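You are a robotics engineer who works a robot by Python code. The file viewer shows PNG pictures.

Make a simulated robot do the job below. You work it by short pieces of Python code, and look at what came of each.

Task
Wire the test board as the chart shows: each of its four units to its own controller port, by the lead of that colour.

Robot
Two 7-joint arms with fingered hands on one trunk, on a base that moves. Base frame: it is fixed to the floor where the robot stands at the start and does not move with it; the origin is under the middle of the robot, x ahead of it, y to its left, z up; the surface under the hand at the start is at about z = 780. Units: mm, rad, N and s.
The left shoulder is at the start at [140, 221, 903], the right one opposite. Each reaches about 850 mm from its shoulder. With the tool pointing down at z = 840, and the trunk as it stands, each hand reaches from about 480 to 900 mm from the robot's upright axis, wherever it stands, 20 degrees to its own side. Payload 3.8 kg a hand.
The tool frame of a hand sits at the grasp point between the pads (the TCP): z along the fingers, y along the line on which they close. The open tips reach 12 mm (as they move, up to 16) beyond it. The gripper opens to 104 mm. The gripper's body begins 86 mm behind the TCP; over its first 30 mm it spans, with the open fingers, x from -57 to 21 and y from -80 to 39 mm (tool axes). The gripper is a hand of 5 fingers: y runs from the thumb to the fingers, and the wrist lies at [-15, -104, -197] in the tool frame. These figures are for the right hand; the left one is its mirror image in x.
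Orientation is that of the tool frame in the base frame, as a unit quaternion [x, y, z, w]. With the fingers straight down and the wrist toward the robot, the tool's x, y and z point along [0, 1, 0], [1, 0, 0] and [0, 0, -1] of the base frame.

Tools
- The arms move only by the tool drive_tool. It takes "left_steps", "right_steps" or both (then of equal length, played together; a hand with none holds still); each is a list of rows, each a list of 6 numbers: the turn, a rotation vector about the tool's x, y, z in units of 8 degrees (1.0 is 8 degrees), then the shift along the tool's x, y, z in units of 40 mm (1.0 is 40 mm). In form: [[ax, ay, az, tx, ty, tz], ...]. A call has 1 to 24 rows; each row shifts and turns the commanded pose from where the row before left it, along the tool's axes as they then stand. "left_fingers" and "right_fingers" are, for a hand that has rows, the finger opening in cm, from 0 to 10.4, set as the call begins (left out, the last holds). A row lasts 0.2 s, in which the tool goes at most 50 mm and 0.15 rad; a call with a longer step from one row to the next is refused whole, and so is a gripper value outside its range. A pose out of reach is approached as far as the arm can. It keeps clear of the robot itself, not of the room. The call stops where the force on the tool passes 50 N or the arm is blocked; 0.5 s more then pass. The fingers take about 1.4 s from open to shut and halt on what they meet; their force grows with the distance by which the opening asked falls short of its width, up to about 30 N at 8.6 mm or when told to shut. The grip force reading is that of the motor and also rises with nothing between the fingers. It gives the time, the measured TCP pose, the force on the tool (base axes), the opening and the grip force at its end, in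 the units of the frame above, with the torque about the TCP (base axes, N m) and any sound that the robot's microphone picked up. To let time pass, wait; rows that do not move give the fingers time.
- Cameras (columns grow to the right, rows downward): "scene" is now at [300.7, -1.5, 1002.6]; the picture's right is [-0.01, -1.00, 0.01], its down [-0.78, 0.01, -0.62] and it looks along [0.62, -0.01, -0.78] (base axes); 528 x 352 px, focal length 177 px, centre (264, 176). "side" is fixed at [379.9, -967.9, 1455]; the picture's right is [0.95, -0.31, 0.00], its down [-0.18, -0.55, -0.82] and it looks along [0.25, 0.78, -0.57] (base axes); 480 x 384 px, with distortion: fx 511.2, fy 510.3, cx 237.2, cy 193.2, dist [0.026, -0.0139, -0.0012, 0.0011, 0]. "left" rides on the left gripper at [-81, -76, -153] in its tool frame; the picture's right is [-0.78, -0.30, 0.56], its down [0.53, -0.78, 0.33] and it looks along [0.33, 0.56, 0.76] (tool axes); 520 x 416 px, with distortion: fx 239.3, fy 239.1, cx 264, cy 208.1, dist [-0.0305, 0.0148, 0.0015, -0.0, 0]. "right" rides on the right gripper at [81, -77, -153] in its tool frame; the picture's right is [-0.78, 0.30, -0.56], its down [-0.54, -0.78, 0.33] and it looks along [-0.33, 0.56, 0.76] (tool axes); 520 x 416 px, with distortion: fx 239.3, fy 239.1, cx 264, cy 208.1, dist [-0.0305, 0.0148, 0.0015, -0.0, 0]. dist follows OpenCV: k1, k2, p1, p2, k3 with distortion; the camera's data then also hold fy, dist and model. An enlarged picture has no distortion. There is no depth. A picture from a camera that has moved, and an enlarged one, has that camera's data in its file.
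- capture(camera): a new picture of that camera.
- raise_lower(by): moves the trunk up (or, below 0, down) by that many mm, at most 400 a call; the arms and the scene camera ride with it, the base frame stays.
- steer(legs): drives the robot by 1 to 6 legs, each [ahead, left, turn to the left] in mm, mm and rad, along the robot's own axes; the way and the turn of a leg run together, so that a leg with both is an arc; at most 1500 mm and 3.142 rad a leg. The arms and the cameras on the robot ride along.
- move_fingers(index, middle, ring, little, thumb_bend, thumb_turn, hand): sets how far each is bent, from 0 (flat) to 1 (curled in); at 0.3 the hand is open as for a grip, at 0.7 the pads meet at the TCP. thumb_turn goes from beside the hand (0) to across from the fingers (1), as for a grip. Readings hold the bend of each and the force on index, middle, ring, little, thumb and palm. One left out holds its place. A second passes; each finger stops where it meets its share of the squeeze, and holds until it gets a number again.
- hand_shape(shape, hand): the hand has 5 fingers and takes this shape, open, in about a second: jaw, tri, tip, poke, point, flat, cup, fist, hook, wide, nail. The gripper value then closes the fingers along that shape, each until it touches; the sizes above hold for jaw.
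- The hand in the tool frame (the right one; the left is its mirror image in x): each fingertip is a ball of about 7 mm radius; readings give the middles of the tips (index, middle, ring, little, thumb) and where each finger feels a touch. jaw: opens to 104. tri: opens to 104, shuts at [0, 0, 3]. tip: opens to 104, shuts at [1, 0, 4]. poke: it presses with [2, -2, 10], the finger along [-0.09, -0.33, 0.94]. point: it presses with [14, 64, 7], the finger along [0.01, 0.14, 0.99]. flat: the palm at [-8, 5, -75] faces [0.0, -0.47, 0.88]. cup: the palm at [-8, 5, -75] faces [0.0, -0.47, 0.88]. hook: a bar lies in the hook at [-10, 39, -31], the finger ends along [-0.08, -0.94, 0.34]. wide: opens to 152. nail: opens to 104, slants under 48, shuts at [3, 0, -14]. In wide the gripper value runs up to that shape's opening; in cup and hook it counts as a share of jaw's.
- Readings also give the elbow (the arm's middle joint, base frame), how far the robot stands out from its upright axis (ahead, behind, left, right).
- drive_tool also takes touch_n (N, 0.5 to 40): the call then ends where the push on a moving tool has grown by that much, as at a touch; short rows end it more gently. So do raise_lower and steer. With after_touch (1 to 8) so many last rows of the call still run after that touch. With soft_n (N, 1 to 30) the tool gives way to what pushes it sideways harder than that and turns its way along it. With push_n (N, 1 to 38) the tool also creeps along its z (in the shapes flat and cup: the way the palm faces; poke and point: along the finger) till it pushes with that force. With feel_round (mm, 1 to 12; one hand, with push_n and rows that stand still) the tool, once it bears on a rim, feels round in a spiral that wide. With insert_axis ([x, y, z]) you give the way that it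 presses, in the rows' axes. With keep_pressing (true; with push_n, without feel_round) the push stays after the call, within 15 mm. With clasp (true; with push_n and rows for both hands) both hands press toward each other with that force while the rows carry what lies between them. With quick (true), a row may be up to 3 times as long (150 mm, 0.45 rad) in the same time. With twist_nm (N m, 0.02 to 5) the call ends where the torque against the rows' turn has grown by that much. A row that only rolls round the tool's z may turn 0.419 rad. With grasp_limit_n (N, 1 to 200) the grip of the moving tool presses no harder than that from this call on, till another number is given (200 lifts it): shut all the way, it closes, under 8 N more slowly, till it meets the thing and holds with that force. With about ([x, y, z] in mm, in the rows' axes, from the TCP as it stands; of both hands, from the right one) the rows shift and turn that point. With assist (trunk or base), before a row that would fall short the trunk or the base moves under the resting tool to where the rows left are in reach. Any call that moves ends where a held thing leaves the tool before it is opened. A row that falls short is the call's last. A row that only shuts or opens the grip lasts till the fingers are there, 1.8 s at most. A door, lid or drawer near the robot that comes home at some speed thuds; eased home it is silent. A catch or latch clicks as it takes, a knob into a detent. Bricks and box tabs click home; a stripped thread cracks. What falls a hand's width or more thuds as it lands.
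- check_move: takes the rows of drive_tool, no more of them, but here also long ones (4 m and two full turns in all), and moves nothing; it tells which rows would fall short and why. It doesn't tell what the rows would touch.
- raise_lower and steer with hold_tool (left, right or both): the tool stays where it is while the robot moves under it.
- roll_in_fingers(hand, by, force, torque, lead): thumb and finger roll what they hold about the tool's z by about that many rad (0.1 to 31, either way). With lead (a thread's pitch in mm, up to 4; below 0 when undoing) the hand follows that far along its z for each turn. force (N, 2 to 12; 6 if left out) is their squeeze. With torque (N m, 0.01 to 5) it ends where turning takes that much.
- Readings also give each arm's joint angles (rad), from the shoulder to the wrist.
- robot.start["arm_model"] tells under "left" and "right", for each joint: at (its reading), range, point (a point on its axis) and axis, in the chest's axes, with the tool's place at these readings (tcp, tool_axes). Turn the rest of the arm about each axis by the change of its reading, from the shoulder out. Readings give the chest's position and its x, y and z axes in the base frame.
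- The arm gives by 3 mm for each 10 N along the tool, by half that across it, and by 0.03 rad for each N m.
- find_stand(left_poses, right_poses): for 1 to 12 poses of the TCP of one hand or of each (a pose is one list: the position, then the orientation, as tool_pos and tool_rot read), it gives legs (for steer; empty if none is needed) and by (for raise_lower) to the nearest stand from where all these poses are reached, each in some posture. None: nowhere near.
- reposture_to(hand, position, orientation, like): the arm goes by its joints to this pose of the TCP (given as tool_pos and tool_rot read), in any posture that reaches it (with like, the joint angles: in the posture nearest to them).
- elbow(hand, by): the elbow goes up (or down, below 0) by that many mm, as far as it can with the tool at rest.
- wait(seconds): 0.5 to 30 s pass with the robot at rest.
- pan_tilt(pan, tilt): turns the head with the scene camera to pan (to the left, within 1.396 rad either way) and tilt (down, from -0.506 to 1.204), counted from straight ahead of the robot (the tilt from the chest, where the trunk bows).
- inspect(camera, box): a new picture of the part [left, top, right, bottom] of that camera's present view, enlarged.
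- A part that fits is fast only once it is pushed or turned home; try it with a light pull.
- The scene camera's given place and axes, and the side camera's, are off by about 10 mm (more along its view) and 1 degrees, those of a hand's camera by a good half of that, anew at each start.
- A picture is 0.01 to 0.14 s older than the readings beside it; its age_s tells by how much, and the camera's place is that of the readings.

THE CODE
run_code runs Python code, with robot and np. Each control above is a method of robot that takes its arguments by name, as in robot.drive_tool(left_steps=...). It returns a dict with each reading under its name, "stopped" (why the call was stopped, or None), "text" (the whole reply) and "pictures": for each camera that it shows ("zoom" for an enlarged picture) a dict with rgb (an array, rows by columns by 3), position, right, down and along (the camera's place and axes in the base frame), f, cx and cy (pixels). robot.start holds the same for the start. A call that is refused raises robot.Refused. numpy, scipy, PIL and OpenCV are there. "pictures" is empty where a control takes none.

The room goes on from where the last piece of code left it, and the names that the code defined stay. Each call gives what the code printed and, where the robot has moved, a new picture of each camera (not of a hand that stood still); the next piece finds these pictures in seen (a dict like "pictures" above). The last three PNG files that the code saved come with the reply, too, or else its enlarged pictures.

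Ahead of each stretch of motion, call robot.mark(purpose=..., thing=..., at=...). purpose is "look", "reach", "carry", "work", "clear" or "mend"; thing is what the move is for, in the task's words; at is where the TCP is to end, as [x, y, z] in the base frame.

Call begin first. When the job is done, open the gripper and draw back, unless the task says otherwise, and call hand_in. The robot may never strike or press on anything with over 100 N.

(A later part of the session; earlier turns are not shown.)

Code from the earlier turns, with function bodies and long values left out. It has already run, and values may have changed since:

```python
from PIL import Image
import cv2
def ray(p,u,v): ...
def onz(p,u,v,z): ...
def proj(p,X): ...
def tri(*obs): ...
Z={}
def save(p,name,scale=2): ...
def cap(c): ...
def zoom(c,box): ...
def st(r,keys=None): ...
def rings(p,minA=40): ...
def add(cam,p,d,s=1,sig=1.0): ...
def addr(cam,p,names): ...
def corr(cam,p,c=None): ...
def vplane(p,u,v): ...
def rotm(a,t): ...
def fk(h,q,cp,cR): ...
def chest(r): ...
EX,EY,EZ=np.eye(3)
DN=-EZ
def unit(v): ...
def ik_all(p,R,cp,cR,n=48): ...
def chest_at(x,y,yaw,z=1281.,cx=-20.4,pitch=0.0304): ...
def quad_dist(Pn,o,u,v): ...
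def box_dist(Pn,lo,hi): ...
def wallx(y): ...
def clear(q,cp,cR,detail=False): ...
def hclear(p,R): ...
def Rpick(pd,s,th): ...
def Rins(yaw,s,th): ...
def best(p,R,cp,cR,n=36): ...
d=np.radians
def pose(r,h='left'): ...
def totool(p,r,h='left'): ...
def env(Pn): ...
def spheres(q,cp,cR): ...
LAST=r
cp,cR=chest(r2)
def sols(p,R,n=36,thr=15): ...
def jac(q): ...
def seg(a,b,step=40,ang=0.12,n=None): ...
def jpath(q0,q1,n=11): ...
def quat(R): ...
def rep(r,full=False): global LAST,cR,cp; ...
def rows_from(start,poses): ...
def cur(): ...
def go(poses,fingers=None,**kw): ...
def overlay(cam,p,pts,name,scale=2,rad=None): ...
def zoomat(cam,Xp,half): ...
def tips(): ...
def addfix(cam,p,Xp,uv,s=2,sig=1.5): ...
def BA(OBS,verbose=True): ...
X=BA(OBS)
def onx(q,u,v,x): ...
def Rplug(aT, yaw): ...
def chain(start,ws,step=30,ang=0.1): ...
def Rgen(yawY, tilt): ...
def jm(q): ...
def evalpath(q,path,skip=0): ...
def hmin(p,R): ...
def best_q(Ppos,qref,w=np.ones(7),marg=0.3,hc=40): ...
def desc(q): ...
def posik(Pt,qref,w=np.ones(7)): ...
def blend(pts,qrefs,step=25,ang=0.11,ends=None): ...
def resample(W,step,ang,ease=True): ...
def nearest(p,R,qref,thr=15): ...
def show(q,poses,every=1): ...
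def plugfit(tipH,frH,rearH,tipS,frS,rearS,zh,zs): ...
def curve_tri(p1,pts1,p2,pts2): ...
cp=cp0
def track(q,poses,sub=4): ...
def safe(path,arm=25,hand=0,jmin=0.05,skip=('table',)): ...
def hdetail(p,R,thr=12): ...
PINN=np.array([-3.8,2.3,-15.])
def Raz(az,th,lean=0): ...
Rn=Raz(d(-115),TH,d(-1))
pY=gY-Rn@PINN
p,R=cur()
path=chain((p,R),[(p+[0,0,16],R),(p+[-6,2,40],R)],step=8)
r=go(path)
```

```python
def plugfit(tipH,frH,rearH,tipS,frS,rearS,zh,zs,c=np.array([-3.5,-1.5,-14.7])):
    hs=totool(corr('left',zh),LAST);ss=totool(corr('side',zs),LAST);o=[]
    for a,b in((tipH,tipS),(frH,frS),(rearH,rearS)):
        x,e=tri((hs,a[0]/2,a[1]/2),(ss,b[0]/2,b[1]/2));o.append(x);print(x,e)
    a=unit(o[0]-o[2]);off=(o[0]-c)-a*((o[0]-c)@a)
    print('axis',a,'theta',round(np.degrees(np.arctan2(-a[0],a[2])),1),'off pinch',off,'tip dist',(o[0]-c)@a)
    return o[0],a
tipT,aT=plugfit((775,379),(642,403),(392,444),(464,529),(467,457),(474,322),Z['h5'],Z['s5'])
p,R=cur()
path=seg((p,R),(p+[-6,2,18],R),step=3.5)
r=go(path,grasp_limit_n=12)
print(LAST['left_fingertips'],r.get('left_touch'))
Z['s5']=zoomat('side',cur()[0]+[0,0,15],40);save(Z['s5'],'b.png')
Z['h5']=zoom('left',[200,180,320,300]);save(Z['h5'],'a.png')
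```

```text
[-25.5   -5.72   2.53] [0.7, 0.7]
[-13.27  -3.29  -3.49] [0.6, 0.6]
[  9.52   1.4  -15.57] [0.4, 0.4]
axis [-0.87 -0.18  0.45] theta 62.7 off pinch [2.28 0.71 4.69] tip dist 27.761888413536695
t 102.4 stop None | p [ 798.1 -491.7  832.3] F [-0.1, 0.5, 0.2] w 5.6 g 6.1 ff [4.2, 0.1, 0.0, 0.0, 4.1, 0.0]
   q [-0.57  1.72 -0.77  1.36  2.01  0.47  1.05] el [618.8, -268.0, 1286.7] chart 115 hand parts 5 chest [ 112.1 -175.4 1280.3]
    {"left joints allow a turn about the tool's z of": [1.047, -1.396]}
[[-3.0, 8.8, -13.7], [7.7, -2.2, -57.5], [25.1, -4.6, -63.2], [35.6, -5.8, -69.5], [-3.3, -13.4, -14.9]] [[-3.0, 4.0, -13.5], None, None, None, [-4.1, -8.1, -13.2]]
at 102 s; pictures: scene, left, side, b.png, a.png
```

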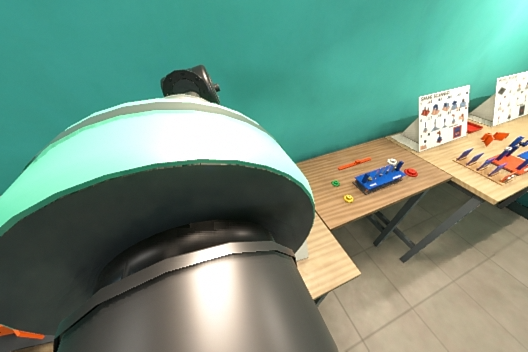

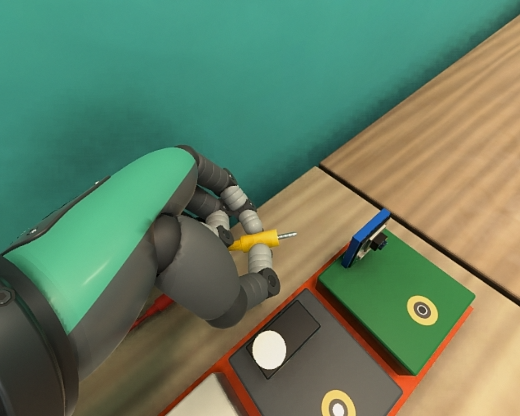

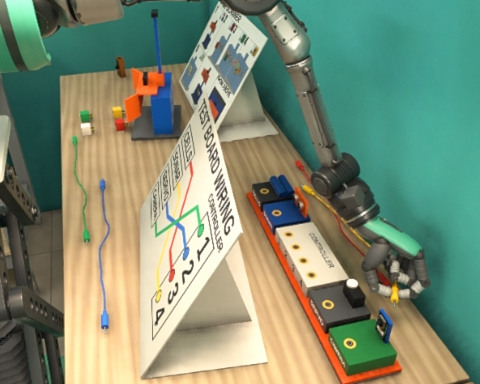

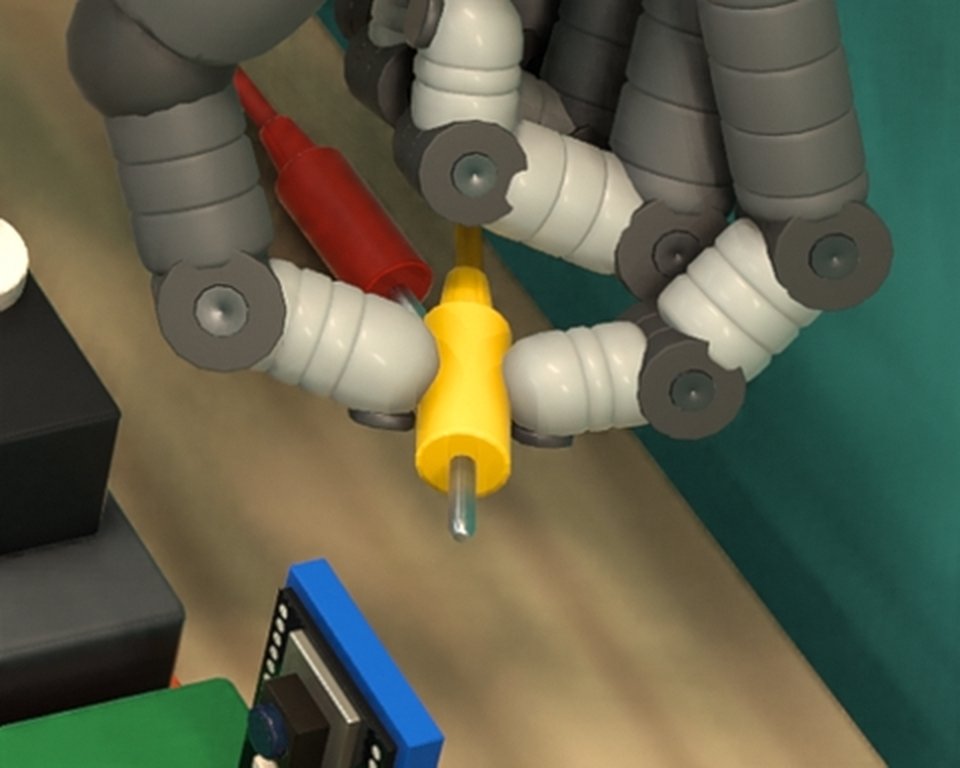

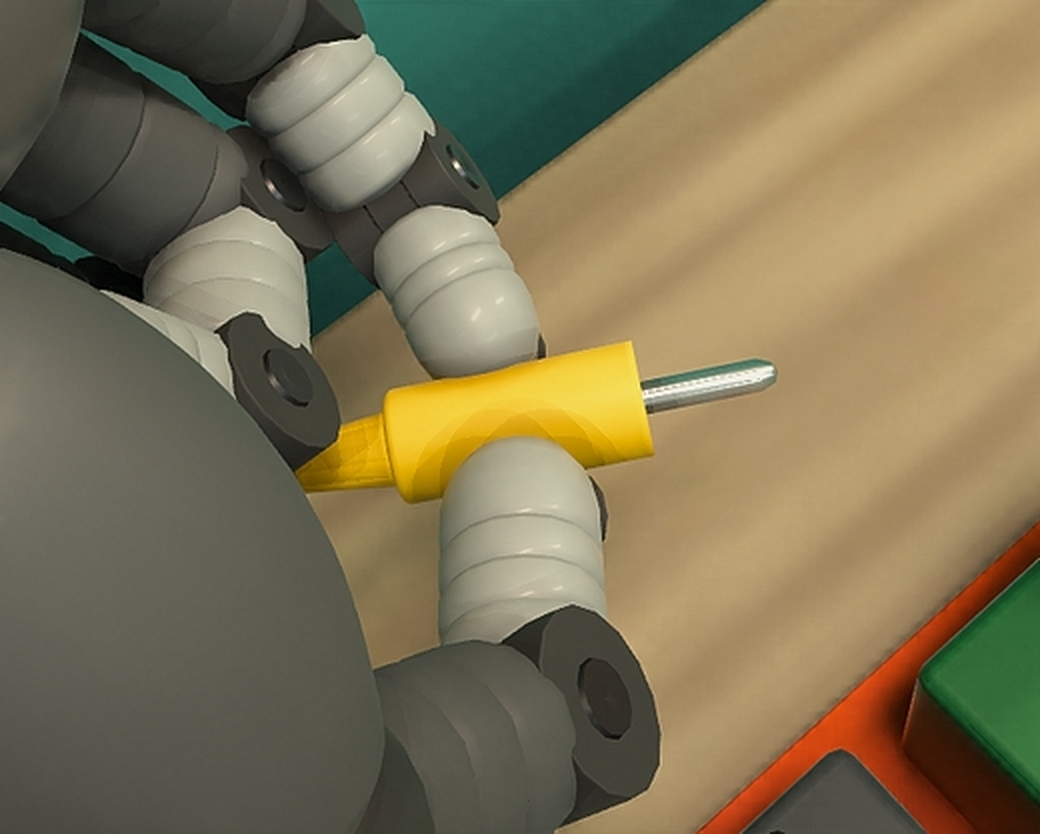

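```python
hs=totool(corr('left',Z['h5']),LAST);ss=totool(corr('side',Z['s5']),LAST)
tb=tri((hs,521/2,515/2),(ss,385/2,368/2));ib=tri((hs,474/2,312/2),(ss,553/2,381/2));print(tb,ib,np.linalg.norm(tb[0]-ib[0]))
tipT,aT=plugfit((777,372),(646,398),(395,445),(461,536),(463,463),(466,330),Z['h5'],Z['s5'],c=(tb[0]+ib[0])/2)
print(np.linalg.norm(tipT-tri((hs,646/2,398/2),(ss,463/2,463/2))[0]))
```

```text
(array([ -2.14, -11.73, -11.84]), [0.2, 0.2]) (array([ -4.83,   9.97, -12.62]), [0.3, 0.3]) 21.878064597024657
[-27.18  -5.6    2.85] [0.3, 0.3]
[-15.38  -3.56  -3.42] [0.3, 0.3]
[  7.33   0.49 -15.29] [0.1, 0.1]
axis [-0.87 -0.15  0.46] theta 62.3 off pinch [ 1.13 -0.34  2.03] tip dist 28.38621944528592
13.516434388833117
at 102 s; pictures: none, as the robot has not moved
```

```python
p,R=cur()
R2=rotm(EZ,d(-8))@R
path=chain((p,R),[(p+[0,-15,28],R),(np.array([790,-580,875.]),R2),(np.array([765,-660,875.]),R2)],step=14)
path=resample([(p,R)]+path,14,0.08)
safe(path,hand=3)
r=go(path,grasp_limit_n=17)
print(LAST['left_fingertips'],r.get('left_touch'))
Z['h5']=zoom('left',[200,180,320,300]);save(Z['h5'],'a.png')
```

```text
check: rows 16 arm 74 hand 7 jm 0.60 err 0.1 q_end [-0.18  1.31 -0.2   1.17  1.26 -0.27  1.02]
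t 106.1 stop None | p [ 764.2 -660.9  872.7] F [0.4, 0.0, 0.0] w 5.0 g 7.7 ff [6.9, 0.1, 0.0, 0.0, 7.0, 0.0]
   q [-0.14  1.33 -0.3   1.16  1.26 -0.24  1.06] el [609.6, -250.3, 1199.2] chart 79 hand wall 35 chest [ 112.2 -175.4 1280.3]
    {"left joints allow a turn about the tool's z of": [0.0, -1.396]}
[[-5.0, 7.7, -12.7], [7.4, -1.9, -57.6], [24.6, -4.9, -64.7], [36.7, -6.2, -69.2], [-3.3, -13.4, -14.9]] [[-2.8, 4.7, -13.4], None, None, None, [-4.9, -7.6, -12.0]]
at 106 s; pictures: scene, left, side, a.png
```

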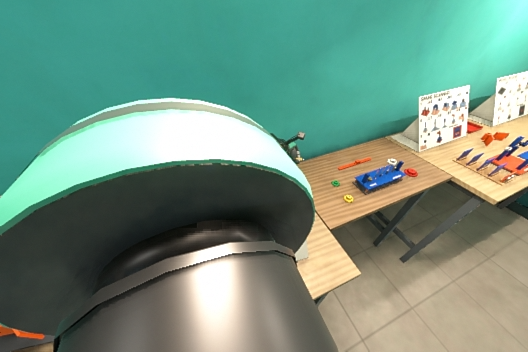

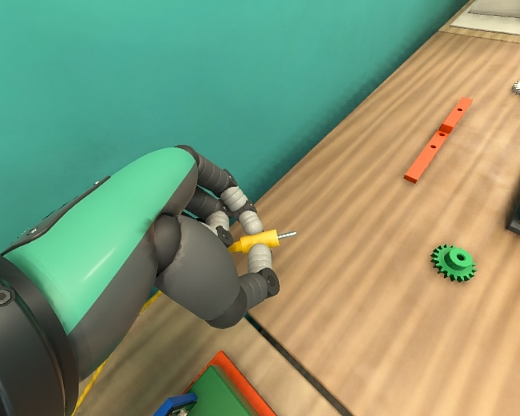

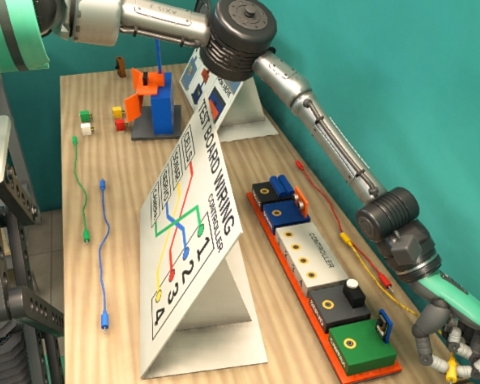

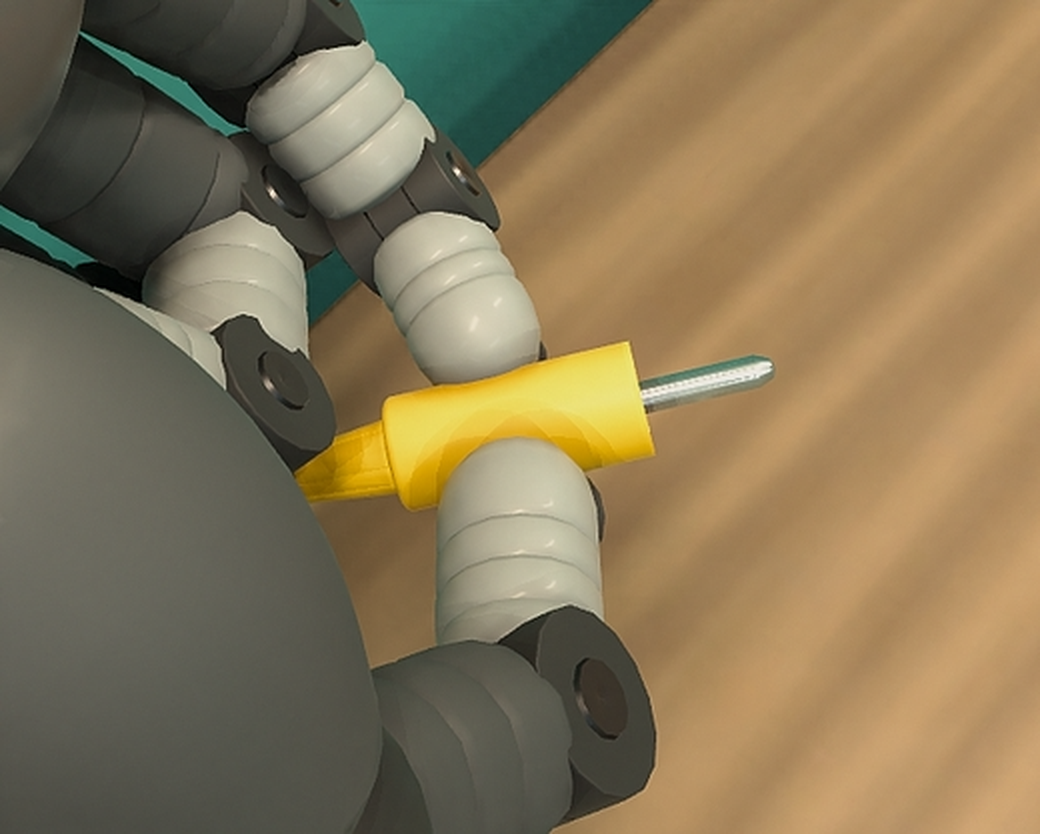

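```python
qn=np.array(LAST['left_joint angles'])
hi=np.array([740,-680,1190.])
A=blend([cur()[0],(752,-668,1000),hi],[qn,None,[0.1,1.85,-0.8,1.45,1.45,0.7,0.6]],step=18,ends=(cur()[1],None))
qa=show(qn,A,2)
```

```text
0 [ 763. -661.  880.] [-0.16  1.36 -0.3   1.19  1.25 -0.23  1.05] el [ 615. -251. 1206.] chart 88 hand wall 35 pin -133 0 err 0.0
2 [ 760. -663.  908.] [-0.23  1.51 -0.31  1.27  1.28 -0.19  1.  ] el [ 621. -256. 1245.] wall 125 hand wall 39 pin -141 -6 err 0.0
4 [ 757. -665.  943.] [-0.25  1.71 -0.43  1.35  1.21 -0.07  1.09] el [ 621. -269. 1298.] wall 127 hand wall 46 pin -149 -13 err 0.0
6 [ 754. -667.  977.] [-0.03  1.79 -0.66  1.42  1.1   0.01  1.11] el [ 619. -262. 1322.] wall 127 hand wall 53 pin -155 -17 err 0.0
8 [ 751. -669. 1012.] [ 0.15  1.84 -0.82  1.46  1.08  0.11  1.03] el [ 618. -249. 1338.] wall 124 hand wall 60 pin -160 -20 err 0.0
10 [ 749. -671. 1047.] [ 0.26  1.89 -0.91  1.49  1.09  0.23  0.95] el [ 616. -238. 1350.] wall 119 hand wall 65 pin -163 -22 err 0.0
12 [ 746. -673. 1082.] [ 0.33  1.93 -0.98  1.5   1.1   0.36  0.88] el [ 614. -228. 1360.] wall 114 hand wall 69 pin -165 -23 err 0.0
14 [ 744. -675. 1116.] [ 0.39  1.95 -1.02  1.51  1.12  0.48  0.82] el [ 612. -220. 1365.] wall 109 hand wall 73 pin -166 -24 err 0.0
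16 [ 742. -677. 1151.] [ 0.45  1.97 -1.05  1.5   1.14  0.58  0.76] el [ 611. -212. 1367.] wall 105 hand wall 72 pin -166 -25 err 0.0
18 [ 740. -679. 1182.] [ 0.51  1.98 -1.07  1.5   1.16  0.66  0.71] el [ 611. -206. 1367.] wall 102 hand wall 69 pin -165 -25 err 0.0
19 [ 740. -680. 1190.] [ 0.52  1.98 -1.08  1.5   1.17  0.67  0.69] el [ 611. -205. 1367.] wall 101 hand wall 68 pin -164 -25 err 0.0
at 106 s; pictures: none, as the robot has not moved
```

```python
hi=np.array([722,-680,1190.])
A=blend([cur()[0],(742,-668,1000),hi],[qn,None,[0.1,1.85,-0.8,1.45,1.45,0.7,0.6]],step=18,ends=(cur()[1],None))
safe(A,hand=10)
r=go(A)
print(LAST['left_fingertips'],r.get('left_touch'))
Z['h5']=zoom('left',[200,180,320,300]);save(Z['h5'],'a.png')
Z['s14']=zoom('side',[300,200,480,384]);save(Z['s14'],'b.png')
Z['c14']=zoom('scene',[250,60,430,240]);save(Z['c14'],'c.png')
```

```text
check: rows 20 arm 88 hand 36 jm 0.58 err 0.0 q_end [ 0.52  1.99 -1.08  1.53  1.16  0.7   0.7 ]
t 110.6 stop None | p [ 725.1 -680.3 1191.5] F [-0.4, -0.5, -0.8] w 5.2 g 7.8 ff [6.6, 0.0, 0.0, 0.1, 6.8, 0.0]
   q [ 0.33  2.03 -0.99  1.52  1.28  0.78  0.67] el [605.3, -218.6, 1387.6] wall 107 hand wall 73 chest [ 111.7 -176.1 1282.4]
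    {"left joints allow a turn about the tool's z of": [4.189, -1.222]}
[[-5.0, 7.7, -12.7], [7.4, -1.9, -57.6], [24.6, -4.9, -64.7], [36.7, -6.2, -69.2], [-3.3, -13.4, -14.9]] [[-2.8, 3.5, -11.1], None, None, None, [-3.5, -6.4, -12.2]]
at 114 s; pictures: scene, left, side, a.png, b.png, c.png
```

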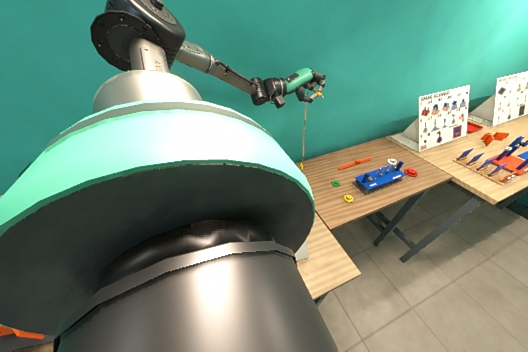

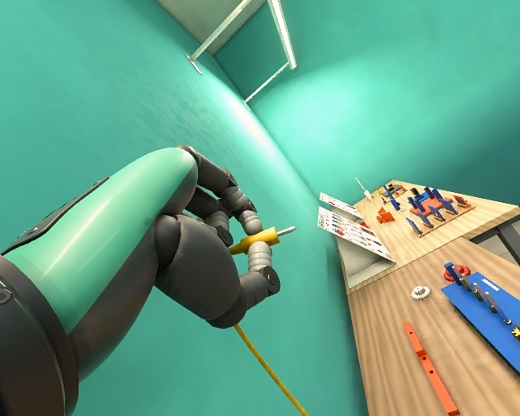

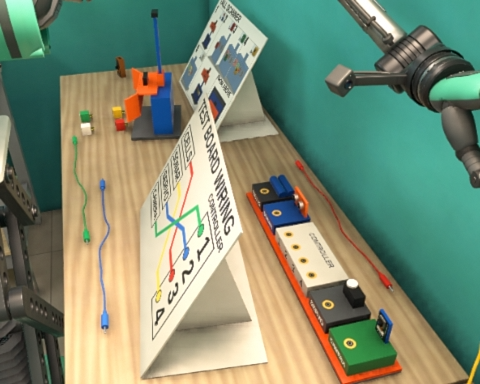

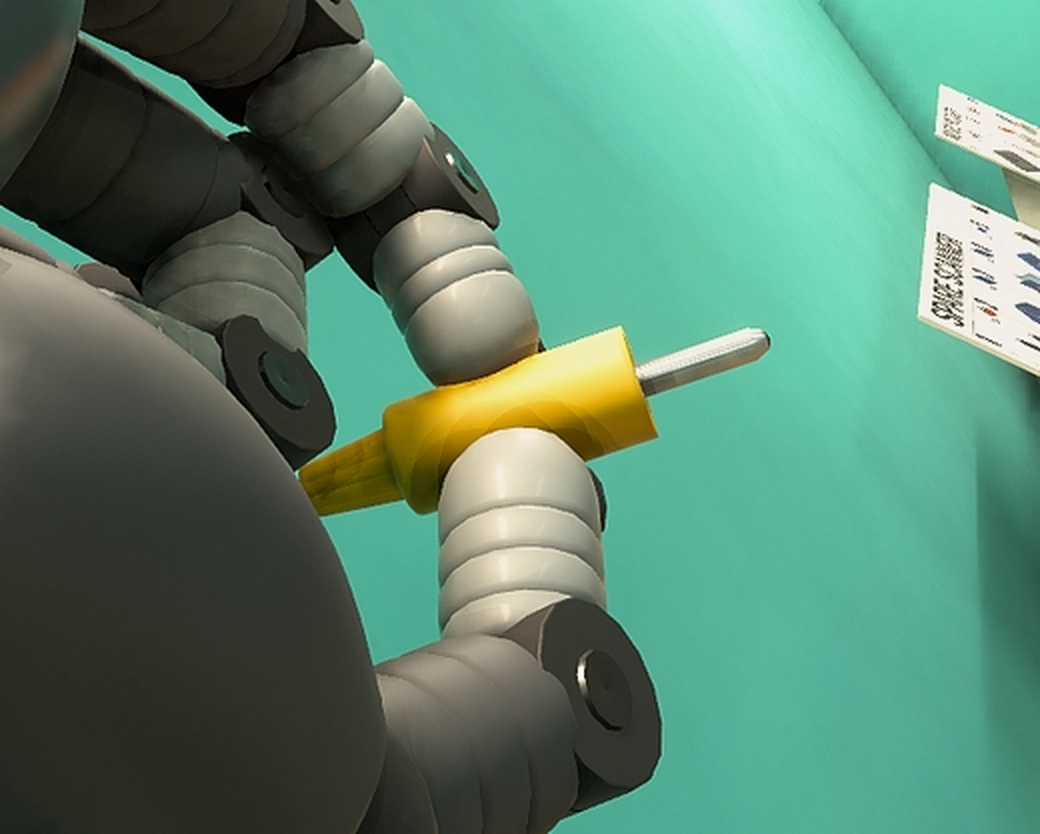

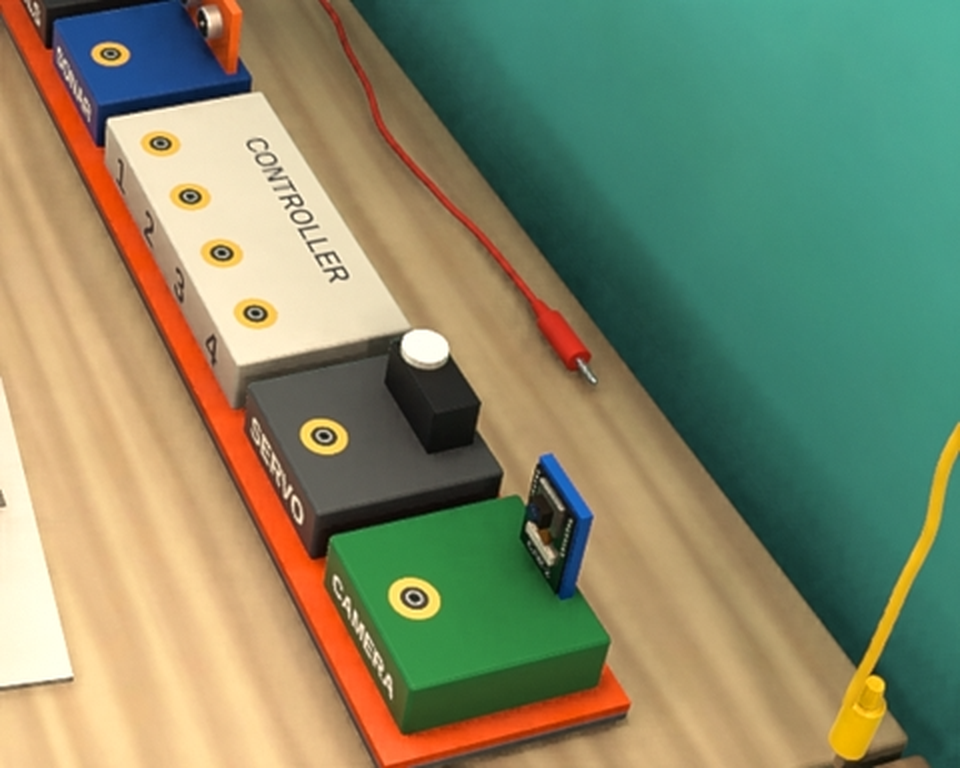

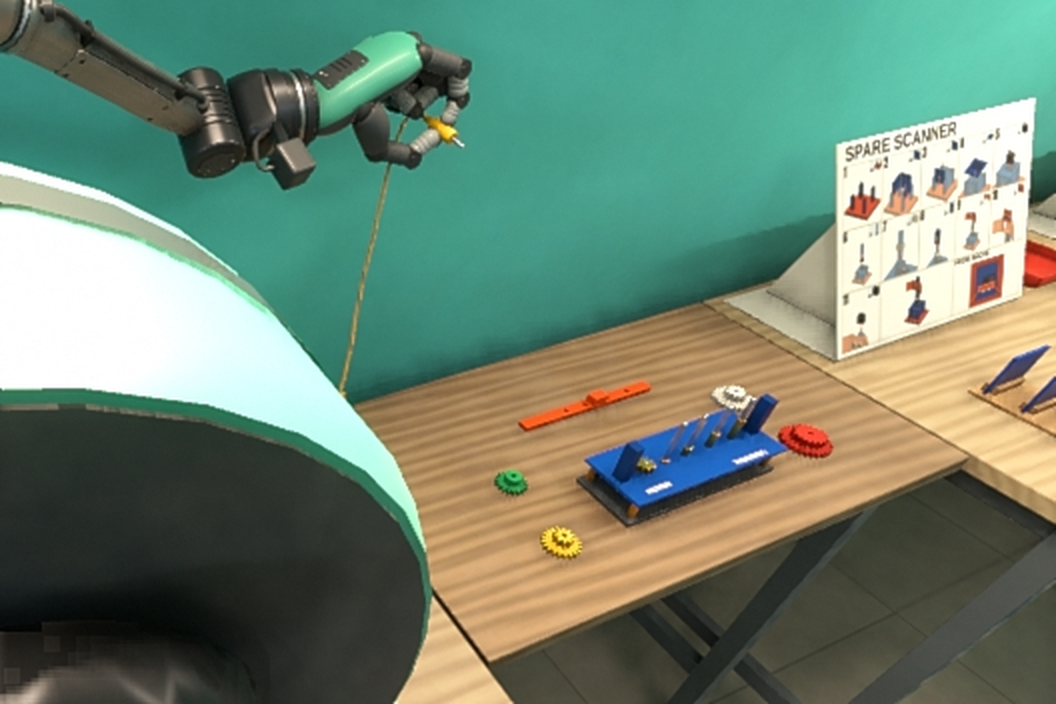

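```python
ims=[];fr=[]
for i in range(6):
    a=zoom('scene',[270,90,370,210]);b=zoom('side',[400,300,480,384]);fr.append((a,b))
    ims.append(np.concatenate([cv2.resize(a['rgb'],(396,264)),cv2.resize(b['rgb'],(330,264))],1))
Image.fromarray(np.concatenate([np.concatenate(ims[:3],0),np.concatenate(ims[3:],0)],1)).save('a.png')
```

```text
at 124 s; pictures: a.png
```

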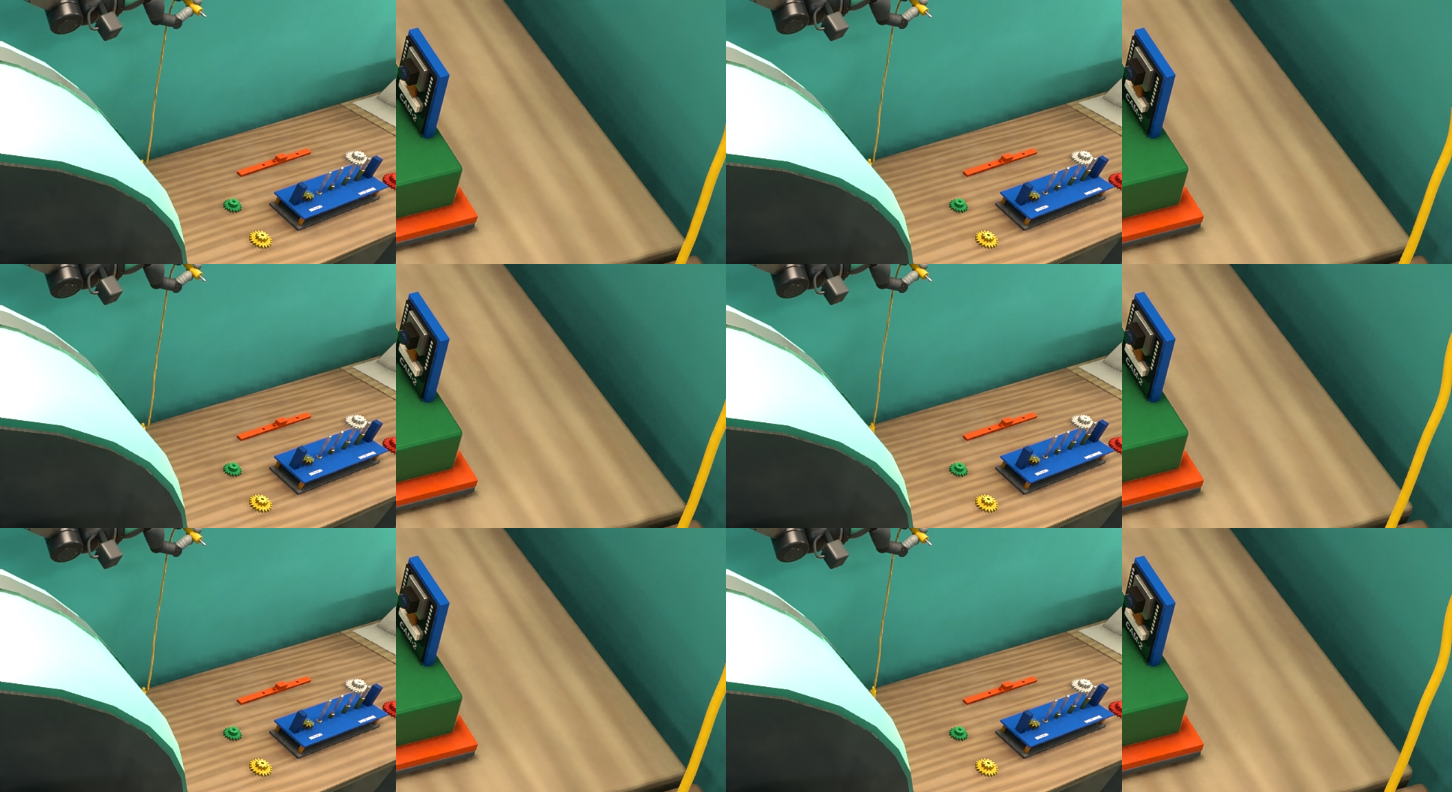

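```python
a=zoom('scene',[282,145,326,175]);save(a,'a.png')
b=zoom('side',[440,350,480,384]);save(b,'b.png')
Image.fromarray(Z['s14']['rgb']).crop((380,290,480,384)).resize((800,752),Image.LANCZOS).save('c.png')
```

```text
at 125 s; pictures: a.png, b.png, c.png
```

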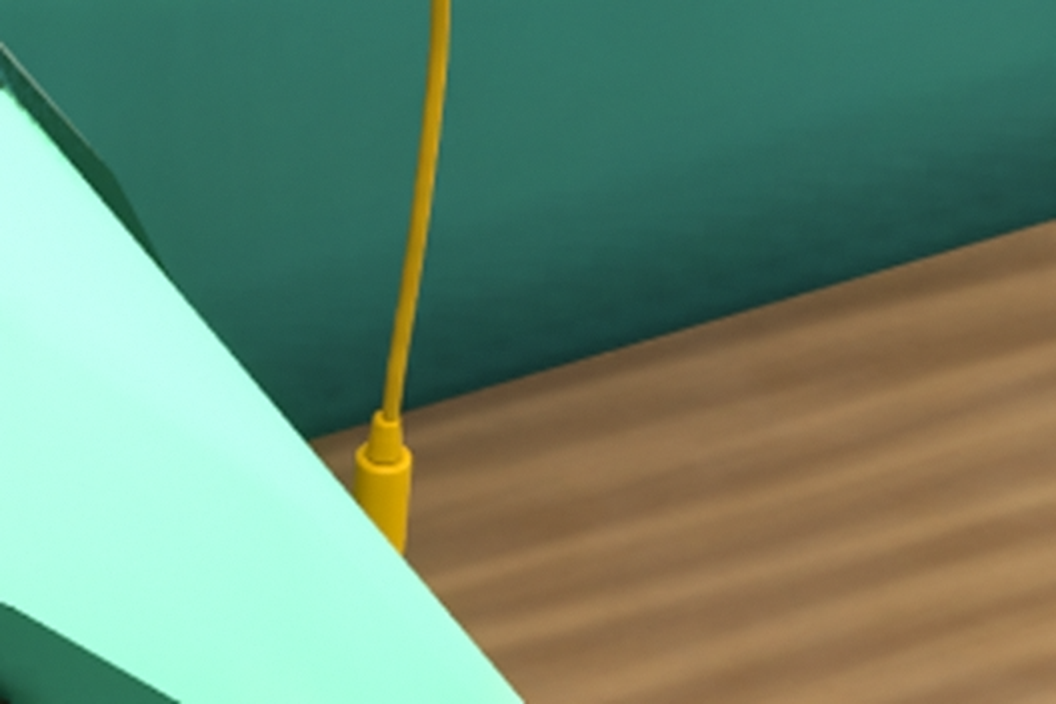

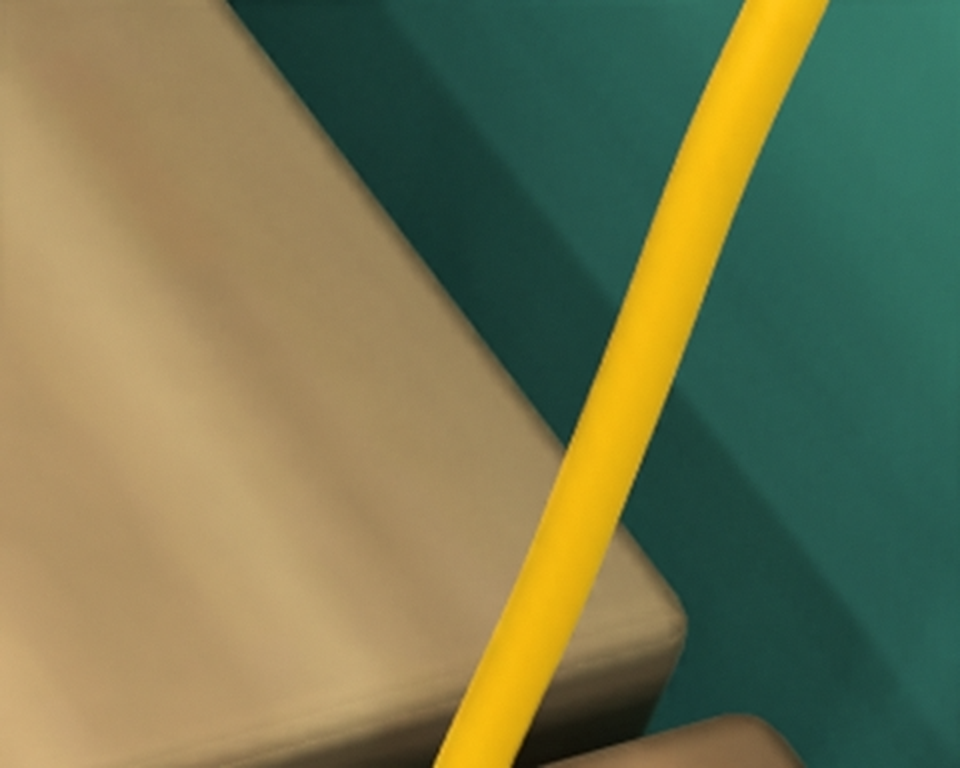

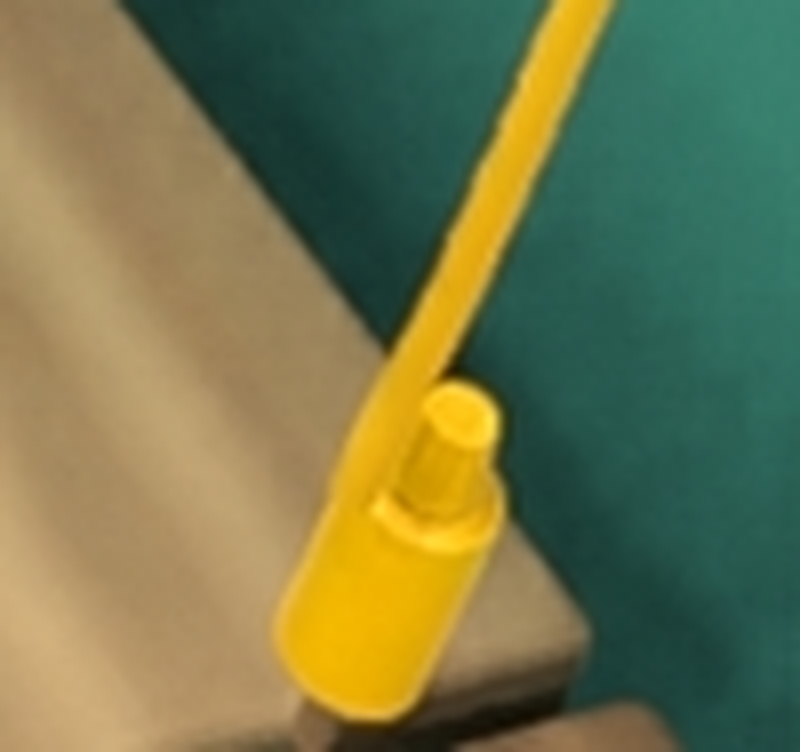

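```python
ca=corr('scene',a);sb=corr('side',b)
curve_tri(ca,[(386,415),(415,250),(440,20)],sb,[(785,0),(620,420),(475,768),(150,1500),(-100,2100)])
p,R=cur();print(p,'pinch',p+R@PINN,'pin',R@aT)
```

```text
[ 777.8  -665.69  850.81] [0.1, 0.1]
   [ 776.7  -666.86  894.55] [0.0, 0.0]
   [ 775.1  -669.72  943.4 ] [6.7, 6.7]
[ 725.1 -680.3 1191.5] pinch [ 722.01 -669.31 1202.19] pin [-0.89 -0.2  -0.42]
at 125 s; pictures: none, as the robot has not moved
```

```python
HS_HOLD=np.array([[15,-104,-197,48],[15,-71,-153,46],[15,-35,-118,32],[-8,33,-80,10],[10,32,-78,10],[40,25,-82,12],[-87.6,-88,-168,26],[-3,-33,-78,15],[-2,-44,-56,11],[-2,-40,-38,9],[-2,-35,-21,9],[-3,45,-34,9],[-3,30,-16,8],[10,30,-27,9],[26,28,-35,9],[42,22,-45,9],[42,0,-45,8]],float)
HS=HS_HOLD
aT=unit([-0.905,-0.12,0.41]);tipT=np.array([-28,-5,0.])
def inspose(n,yaw,h=0):
    R=Rplug(aT,d(yaw));return X[n]*[1,1,0]+[0,0,820+h]-R@tipT,R
for yaw in(-65,-55,-48,-40,-32):
    w=inspose('p4',yaw,-13);b_=best(*w,cp,cR,48);print(yaw,hdetail(*w,12),int(b_[0]),b_[1],(w[1]@[0,1,0]))
```

```text
-65 [('table', [-87.6, -88.0, -168.0], 5), ('board', [-87.6, -88.0, -168.0], -26), ('board', [-2.0, -40.0, -38.0], 11), ('board', [-2.0, -35.0, -21.0], 5), ('parts', [15.0, -104.0, -197.0], 10), ('parts', [15.0, -71.0, -153.0], 3)] 69 [-0.46  1.45 -1.15  1.18  1.25  1.47 -0.96] [-0.9  -0.42  0.12]
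-55 [('table', [-87.6, -88.0, -168.0], 5), ('board', [-87.6, -88.0, -168.0], -3), ('board', [-2.0, -40.0, -38.0], 11), ('board', [-2.0, -35.0, -21.0], 5), ('board', [-3.0, 30.0, -16.0], 12)] 56 [ 0.21  1.49 -1.91  1.34 -1.62 -1.48  2.08] [-0.81 -0.57  0.12]
-48 [('table', [-87.6, -88.0, -168.0], 5), ('board', [-2.0, -40.0, -38.0], 11), ('board', [-2.0, -35.0, -21.0], 5), ('board', [-3.0, 30.0, -16.0], 11)] 43 [ 0.29  1.51 -1.98  1.44 -1.5  -1.46  2.02] [-0.74 -0.66  0.12]
-40 [('table', [-87.6, -88.0, -168.0], 5), ('board', [-2.0, -40.0, -38.0], 11), ('board', [-2.0, -35.0, -21.0], 5), ('board', [-3.0, 30.0, -16.0], 10)] 28 [ 0.51  1.52 -2.19  1.54 -1.35 -1.45  1.96] [-0.64 -0.76  0.12]
-32 [('table', [-87.6, -88.0, -168.0], 5), ('board', [-2.0, -40.0, -38.0], 11), ('board', [-2.0, -35.0, -21.0], 5), ('board', [-3.0, 30.0, -16.0], 10)] 14 [ 0.81  1.52 -2.47  1.62 -1.2  -1.45  1.89] [-0.53 -0.84  0.12]
at 125 s; pictures: none, as the robot has not moved
```

```python
qn=np.array(LAST['left_joint angles'])
wh=inspose('p4',-52,45)
for c,q in sols(*wh,60):
    if q[5]>0 and q[0]<1.2: print(int(c),q,fk('left',q,cp,cR)[2][3].round())
q4=nearest(*wh,np.array([0,1.6,-1.6,1.45,1.4,1.45,-1.0]));print(q4)
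p,R=cur()
A=blend([p,(675,-712,1190),(632,-730,1183)],[qn,None,qn],step=12,ends=(R,None))
qa=show(qn,A,3)
B=blend([A[-1][0],(635,-700,1160),(645,-630,1120),(670,-530,1040),(695,-440,950),wh[0]],[qa[-1],None,None,None,None,q4],step=20,ends=(A[-1][1],wh[1]))
qb=show(qa[-1],B,2)
```

```text
51 [ 1.1   1.87 -2.54  1.59  1.26  1.23 -1.05] [ 618. -164. 1293.]
53 [ 0.92  1.8  -2.43  1.59  1.34  1.3  -1.07] [ 622. -185. 1295.]
55 [ 0.63  1.75 -2.22  1.59  1.42  1.37 -1.09] [ 624. -206. 1295.]
56 [ 0.19  1.71 -1.85  1.59  1.5   1.44 -1.1 ] [ 624. -227. 1293.]
57 [-0.38  1.71 -1.35  1.59  1.58  1.51 -1.1 ] [ 624. -247. 1290.]
57 [-0.85  1.74 -0.96  1.59  1.66  1.58 -1.09] [ 621. -268. 1285.]
57 [-1.15  1.8  -0.73  1.59  1.73  1.65 -1.09] [ 618. -287. 1278.]
[ 0.    1.71 -1.69  1.59  1.53  1.46 -1.1 ]
0 [ 721. -683. 1191.] [ 0.32  2.02 -0.99  1.52  1.28  0.78  0.67] el [ 605. -221. 1386.] wall 108 hand wall 75 pin -169 -20 err 0.0
3 [ 695. -701. 1191.] [ 0.33  1.97 -0.94  1.54  1.28  0.77  0.67] el [ 610. -226. 1374.] wall 121 hand wall 90 pin -170 -16 err 0.0
6 [ 665. -717. 1189.] [ 0.33  1.91 -0.89  1.56  1.29  0.76  0.66] el [ 614. -231. 1360.] wall 136 hand wall 109 pin -172 -13 err 0.0
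9 [ 637. -728. 1184.] [ 0.34  1.86 -0.86  1.59  1.29  0.75  0.66] el [ 617. -236. 1346.] wall 152 hand wall 128 pin -174 -9 err 0.0
10 [ 632. -730. 1183.] [ 0.34  1.85 -0.86  1.59  1.29  0.75  0.66] el [ 618. -237. 1343.] wall 155 hand wall 132 pin -175 -8 err 0.0
0 [ 633. -723. 1177.] [ 0.34  1.87 -0.88  1.6   1.29  0.77  0.63] el [ 617. -235. 1347.] wall 154 hand chart 129 pin -175 -10 err 0.0
2 [ 636. -695. 1157.] [ 0.33  1.92 -0.98  1.64  1.28  0.87  0.51] el [ 614. -229. 1360.] wall 150 hand chart 103 pin -176 -18 err 0.0
4 [ 640. -662. 1138.] [ 0.33  1.98 -1.1   1.68  1.27  0.98  0.37] el [ 610. -222. 1372.] wall 146 hand chart 80 pin -177 -26 err 0.0
6 [ 645. -629. 1119.] [ 0.33  2.01 -1.2   1.71  1.26  1.08  0.23] el [ 607. -216. 1380.] wall 143 hand chart 60 pin -177 -33 err 0.0
8 [ 652. -598. 1097.] [ 0.33  2.03 -1.3   1.72  1.25  1.17  0.09] el [ 606. -213. 1382.] wall 141 hand chart 44 pin -176 -40 err 0.0
10 [ 660. -568. 1073.] [ 0.32  2.03 -1.4   1.73  1.25  1.23 -0.06] el [ 607. -211. 1381.] chart 137 hand chart 36 pin -175 -46 err 0.0
12 [ 667. -540. 1048.] [ 0.31  2.01 -1.49  1.73  1.25  1.28 -0.21] el [ 608. -211. 1377.] chart 124 hand chart 40 pin -173 -52 err 0.0
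14 [ 675. -511. 1023.] [ 0.3   1.99 -1.57  1.73  1.27  1.33 -0.37] el [ 611. -211. 1370.] chart 111 hand chart 52 pin -170 -58 err 0.0
16 [ 682. -484.  997.] [ 0.29  1.95 -1.66  1.72  1.29  1.36 -0.53] el [ 614. -213. 1360.] chart 98 hand gusset 45 pin -168 -64 err 0.0
18 [ 690. -457.  970.] [ 0.28  1.91 -1.73  1.7   1.33  1.39 -0.69] el [ 617. -215. 1346.] chart 85 hand gusset 48 pin -166 -71 err 0.0
20 [ 697. -433.  941.] [ 0.26  1.84 -1.8   1.67  1.38  1.41 -0.85] el [ 621. -218. 1329.] chart 74 hand gusset 66 pin -163 -78 err 0.0
22 [ 704. -410.  911.] [ 0.25  1.77 -1.86  1.63  1.45  1.43 -1.  ] el [ 623. -222. 1308.] chart 63 hand board 49 pin -160 -85 err 0.0
24 [ 709. -396.  891.] [ 0.24  1.71 -1.89  1.59  1.49  1.43 -1.1 ] el [ 624. -225. 1293.] chart 56 hand board 32 pin 4 -90 err 0.0
at 125 s; pictures: none, as the robot has not moved
```

```python
B=blend([A[-1][0],(637,-700,1160),(652,-630,1120),(680,-530,1040),(700,-440,950),wh[0]],[qa[-1],None,None,None,None,q4],step=20,ends=(A[-1][1],wh[1]))
path=A+B[:12]
safe(path,hand=20)
r=go(path)
print(LAST['left_fingertips'],r.get('left_touch'))
Z['h5']=zoom('left',[200,180,320,300]);save(Z['h5'],'a.png')
Z['c14']=zoom('scene',[270,120,370,210]);save(Z['c14'],'c.png')
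```

```text
check: rows 23 arm 108 hand 43 jm 0.54 err 0.0 q_end [ 0.32  2.02 -1.44  1.72  1.26  1.25 -0.14]
t 130.4 stop None | p [ 671.5 -553.9 1061.2] F [0.0, 0.0, -1.0] w 4.6 g 8.0 ff [6.9, 0.0, 0.0, 0.0, 7.0, 0.0]
   q [ 0.32  2.02 -1.45  1.72  1.26  1.25 -0.14] el [608.5, -208.3, 1376.5] chart 134 hand chart 42 chest [ 111.9 -176.3 1282.6]
    {"left joints allow a turn about the tool's z of": [2.618, -1.92]}
[[-4.7, 7.8, -12.9], [7.4, -1.9, -57.6], [26.3, -4.0, -66.3], [36.9, -5.6, -69.0], [-3.3, -13.4, -14.9]] [[-3.9, 4.3, -10.6], None, None, None, [-5.3, -7.9, -11.1]]
at 130 s; pictures: scene, left, side, a.png, c.png
```

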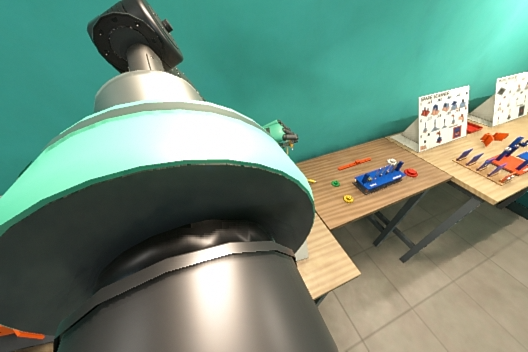

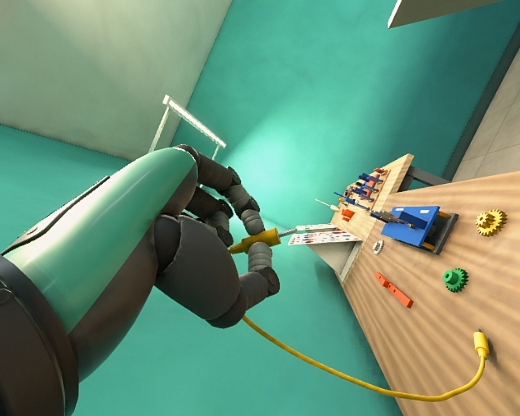

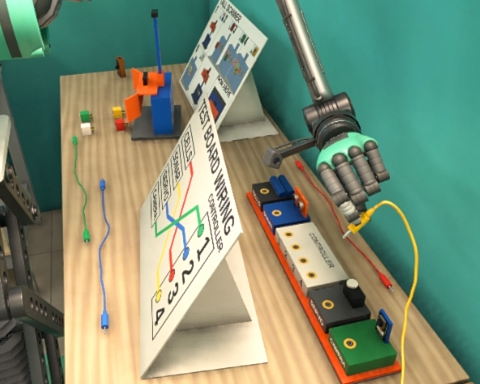

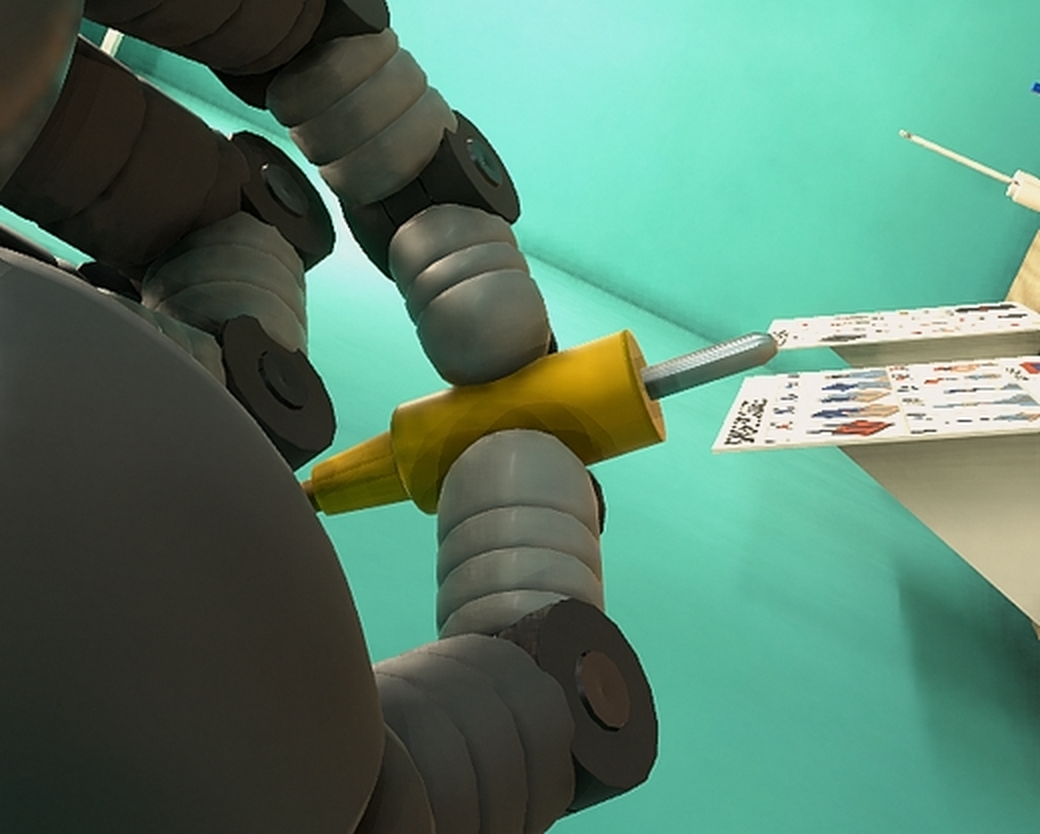

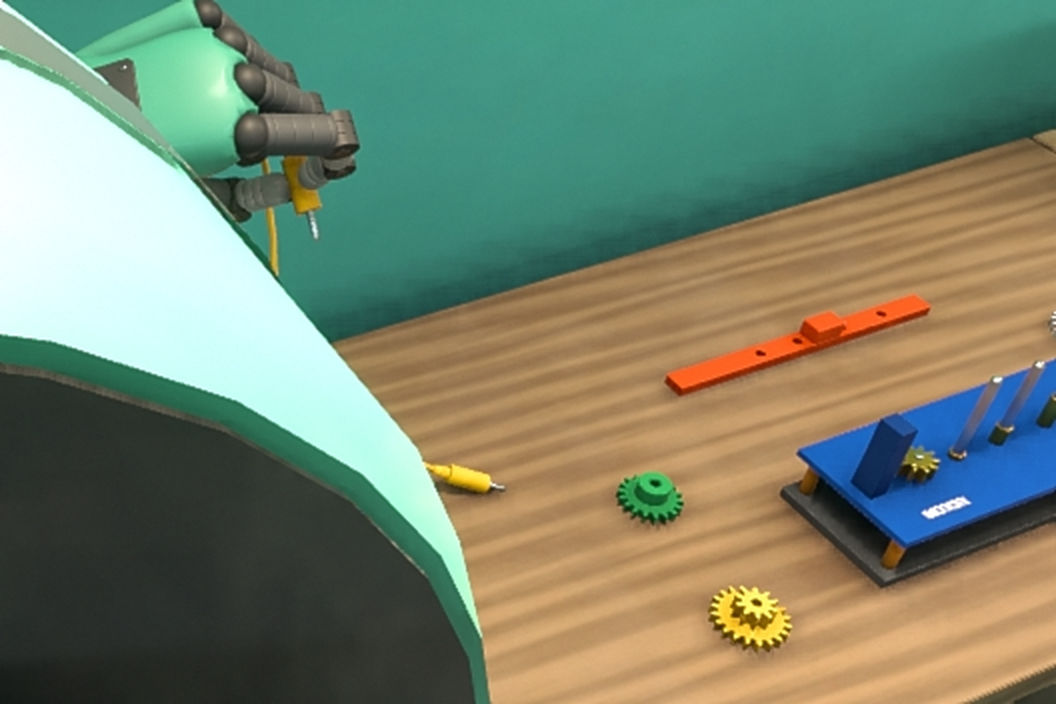

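```python
Z['s5']=zoomat('side',cur()[0]+[0,0,5],40);save(Z['s5'],'b.png')
Z['hB']=zoom('left',[440,310,520,374]);save(Z['hB'],'c.png')
```

```text
at 130 s; pictures: b.png, c.png
```

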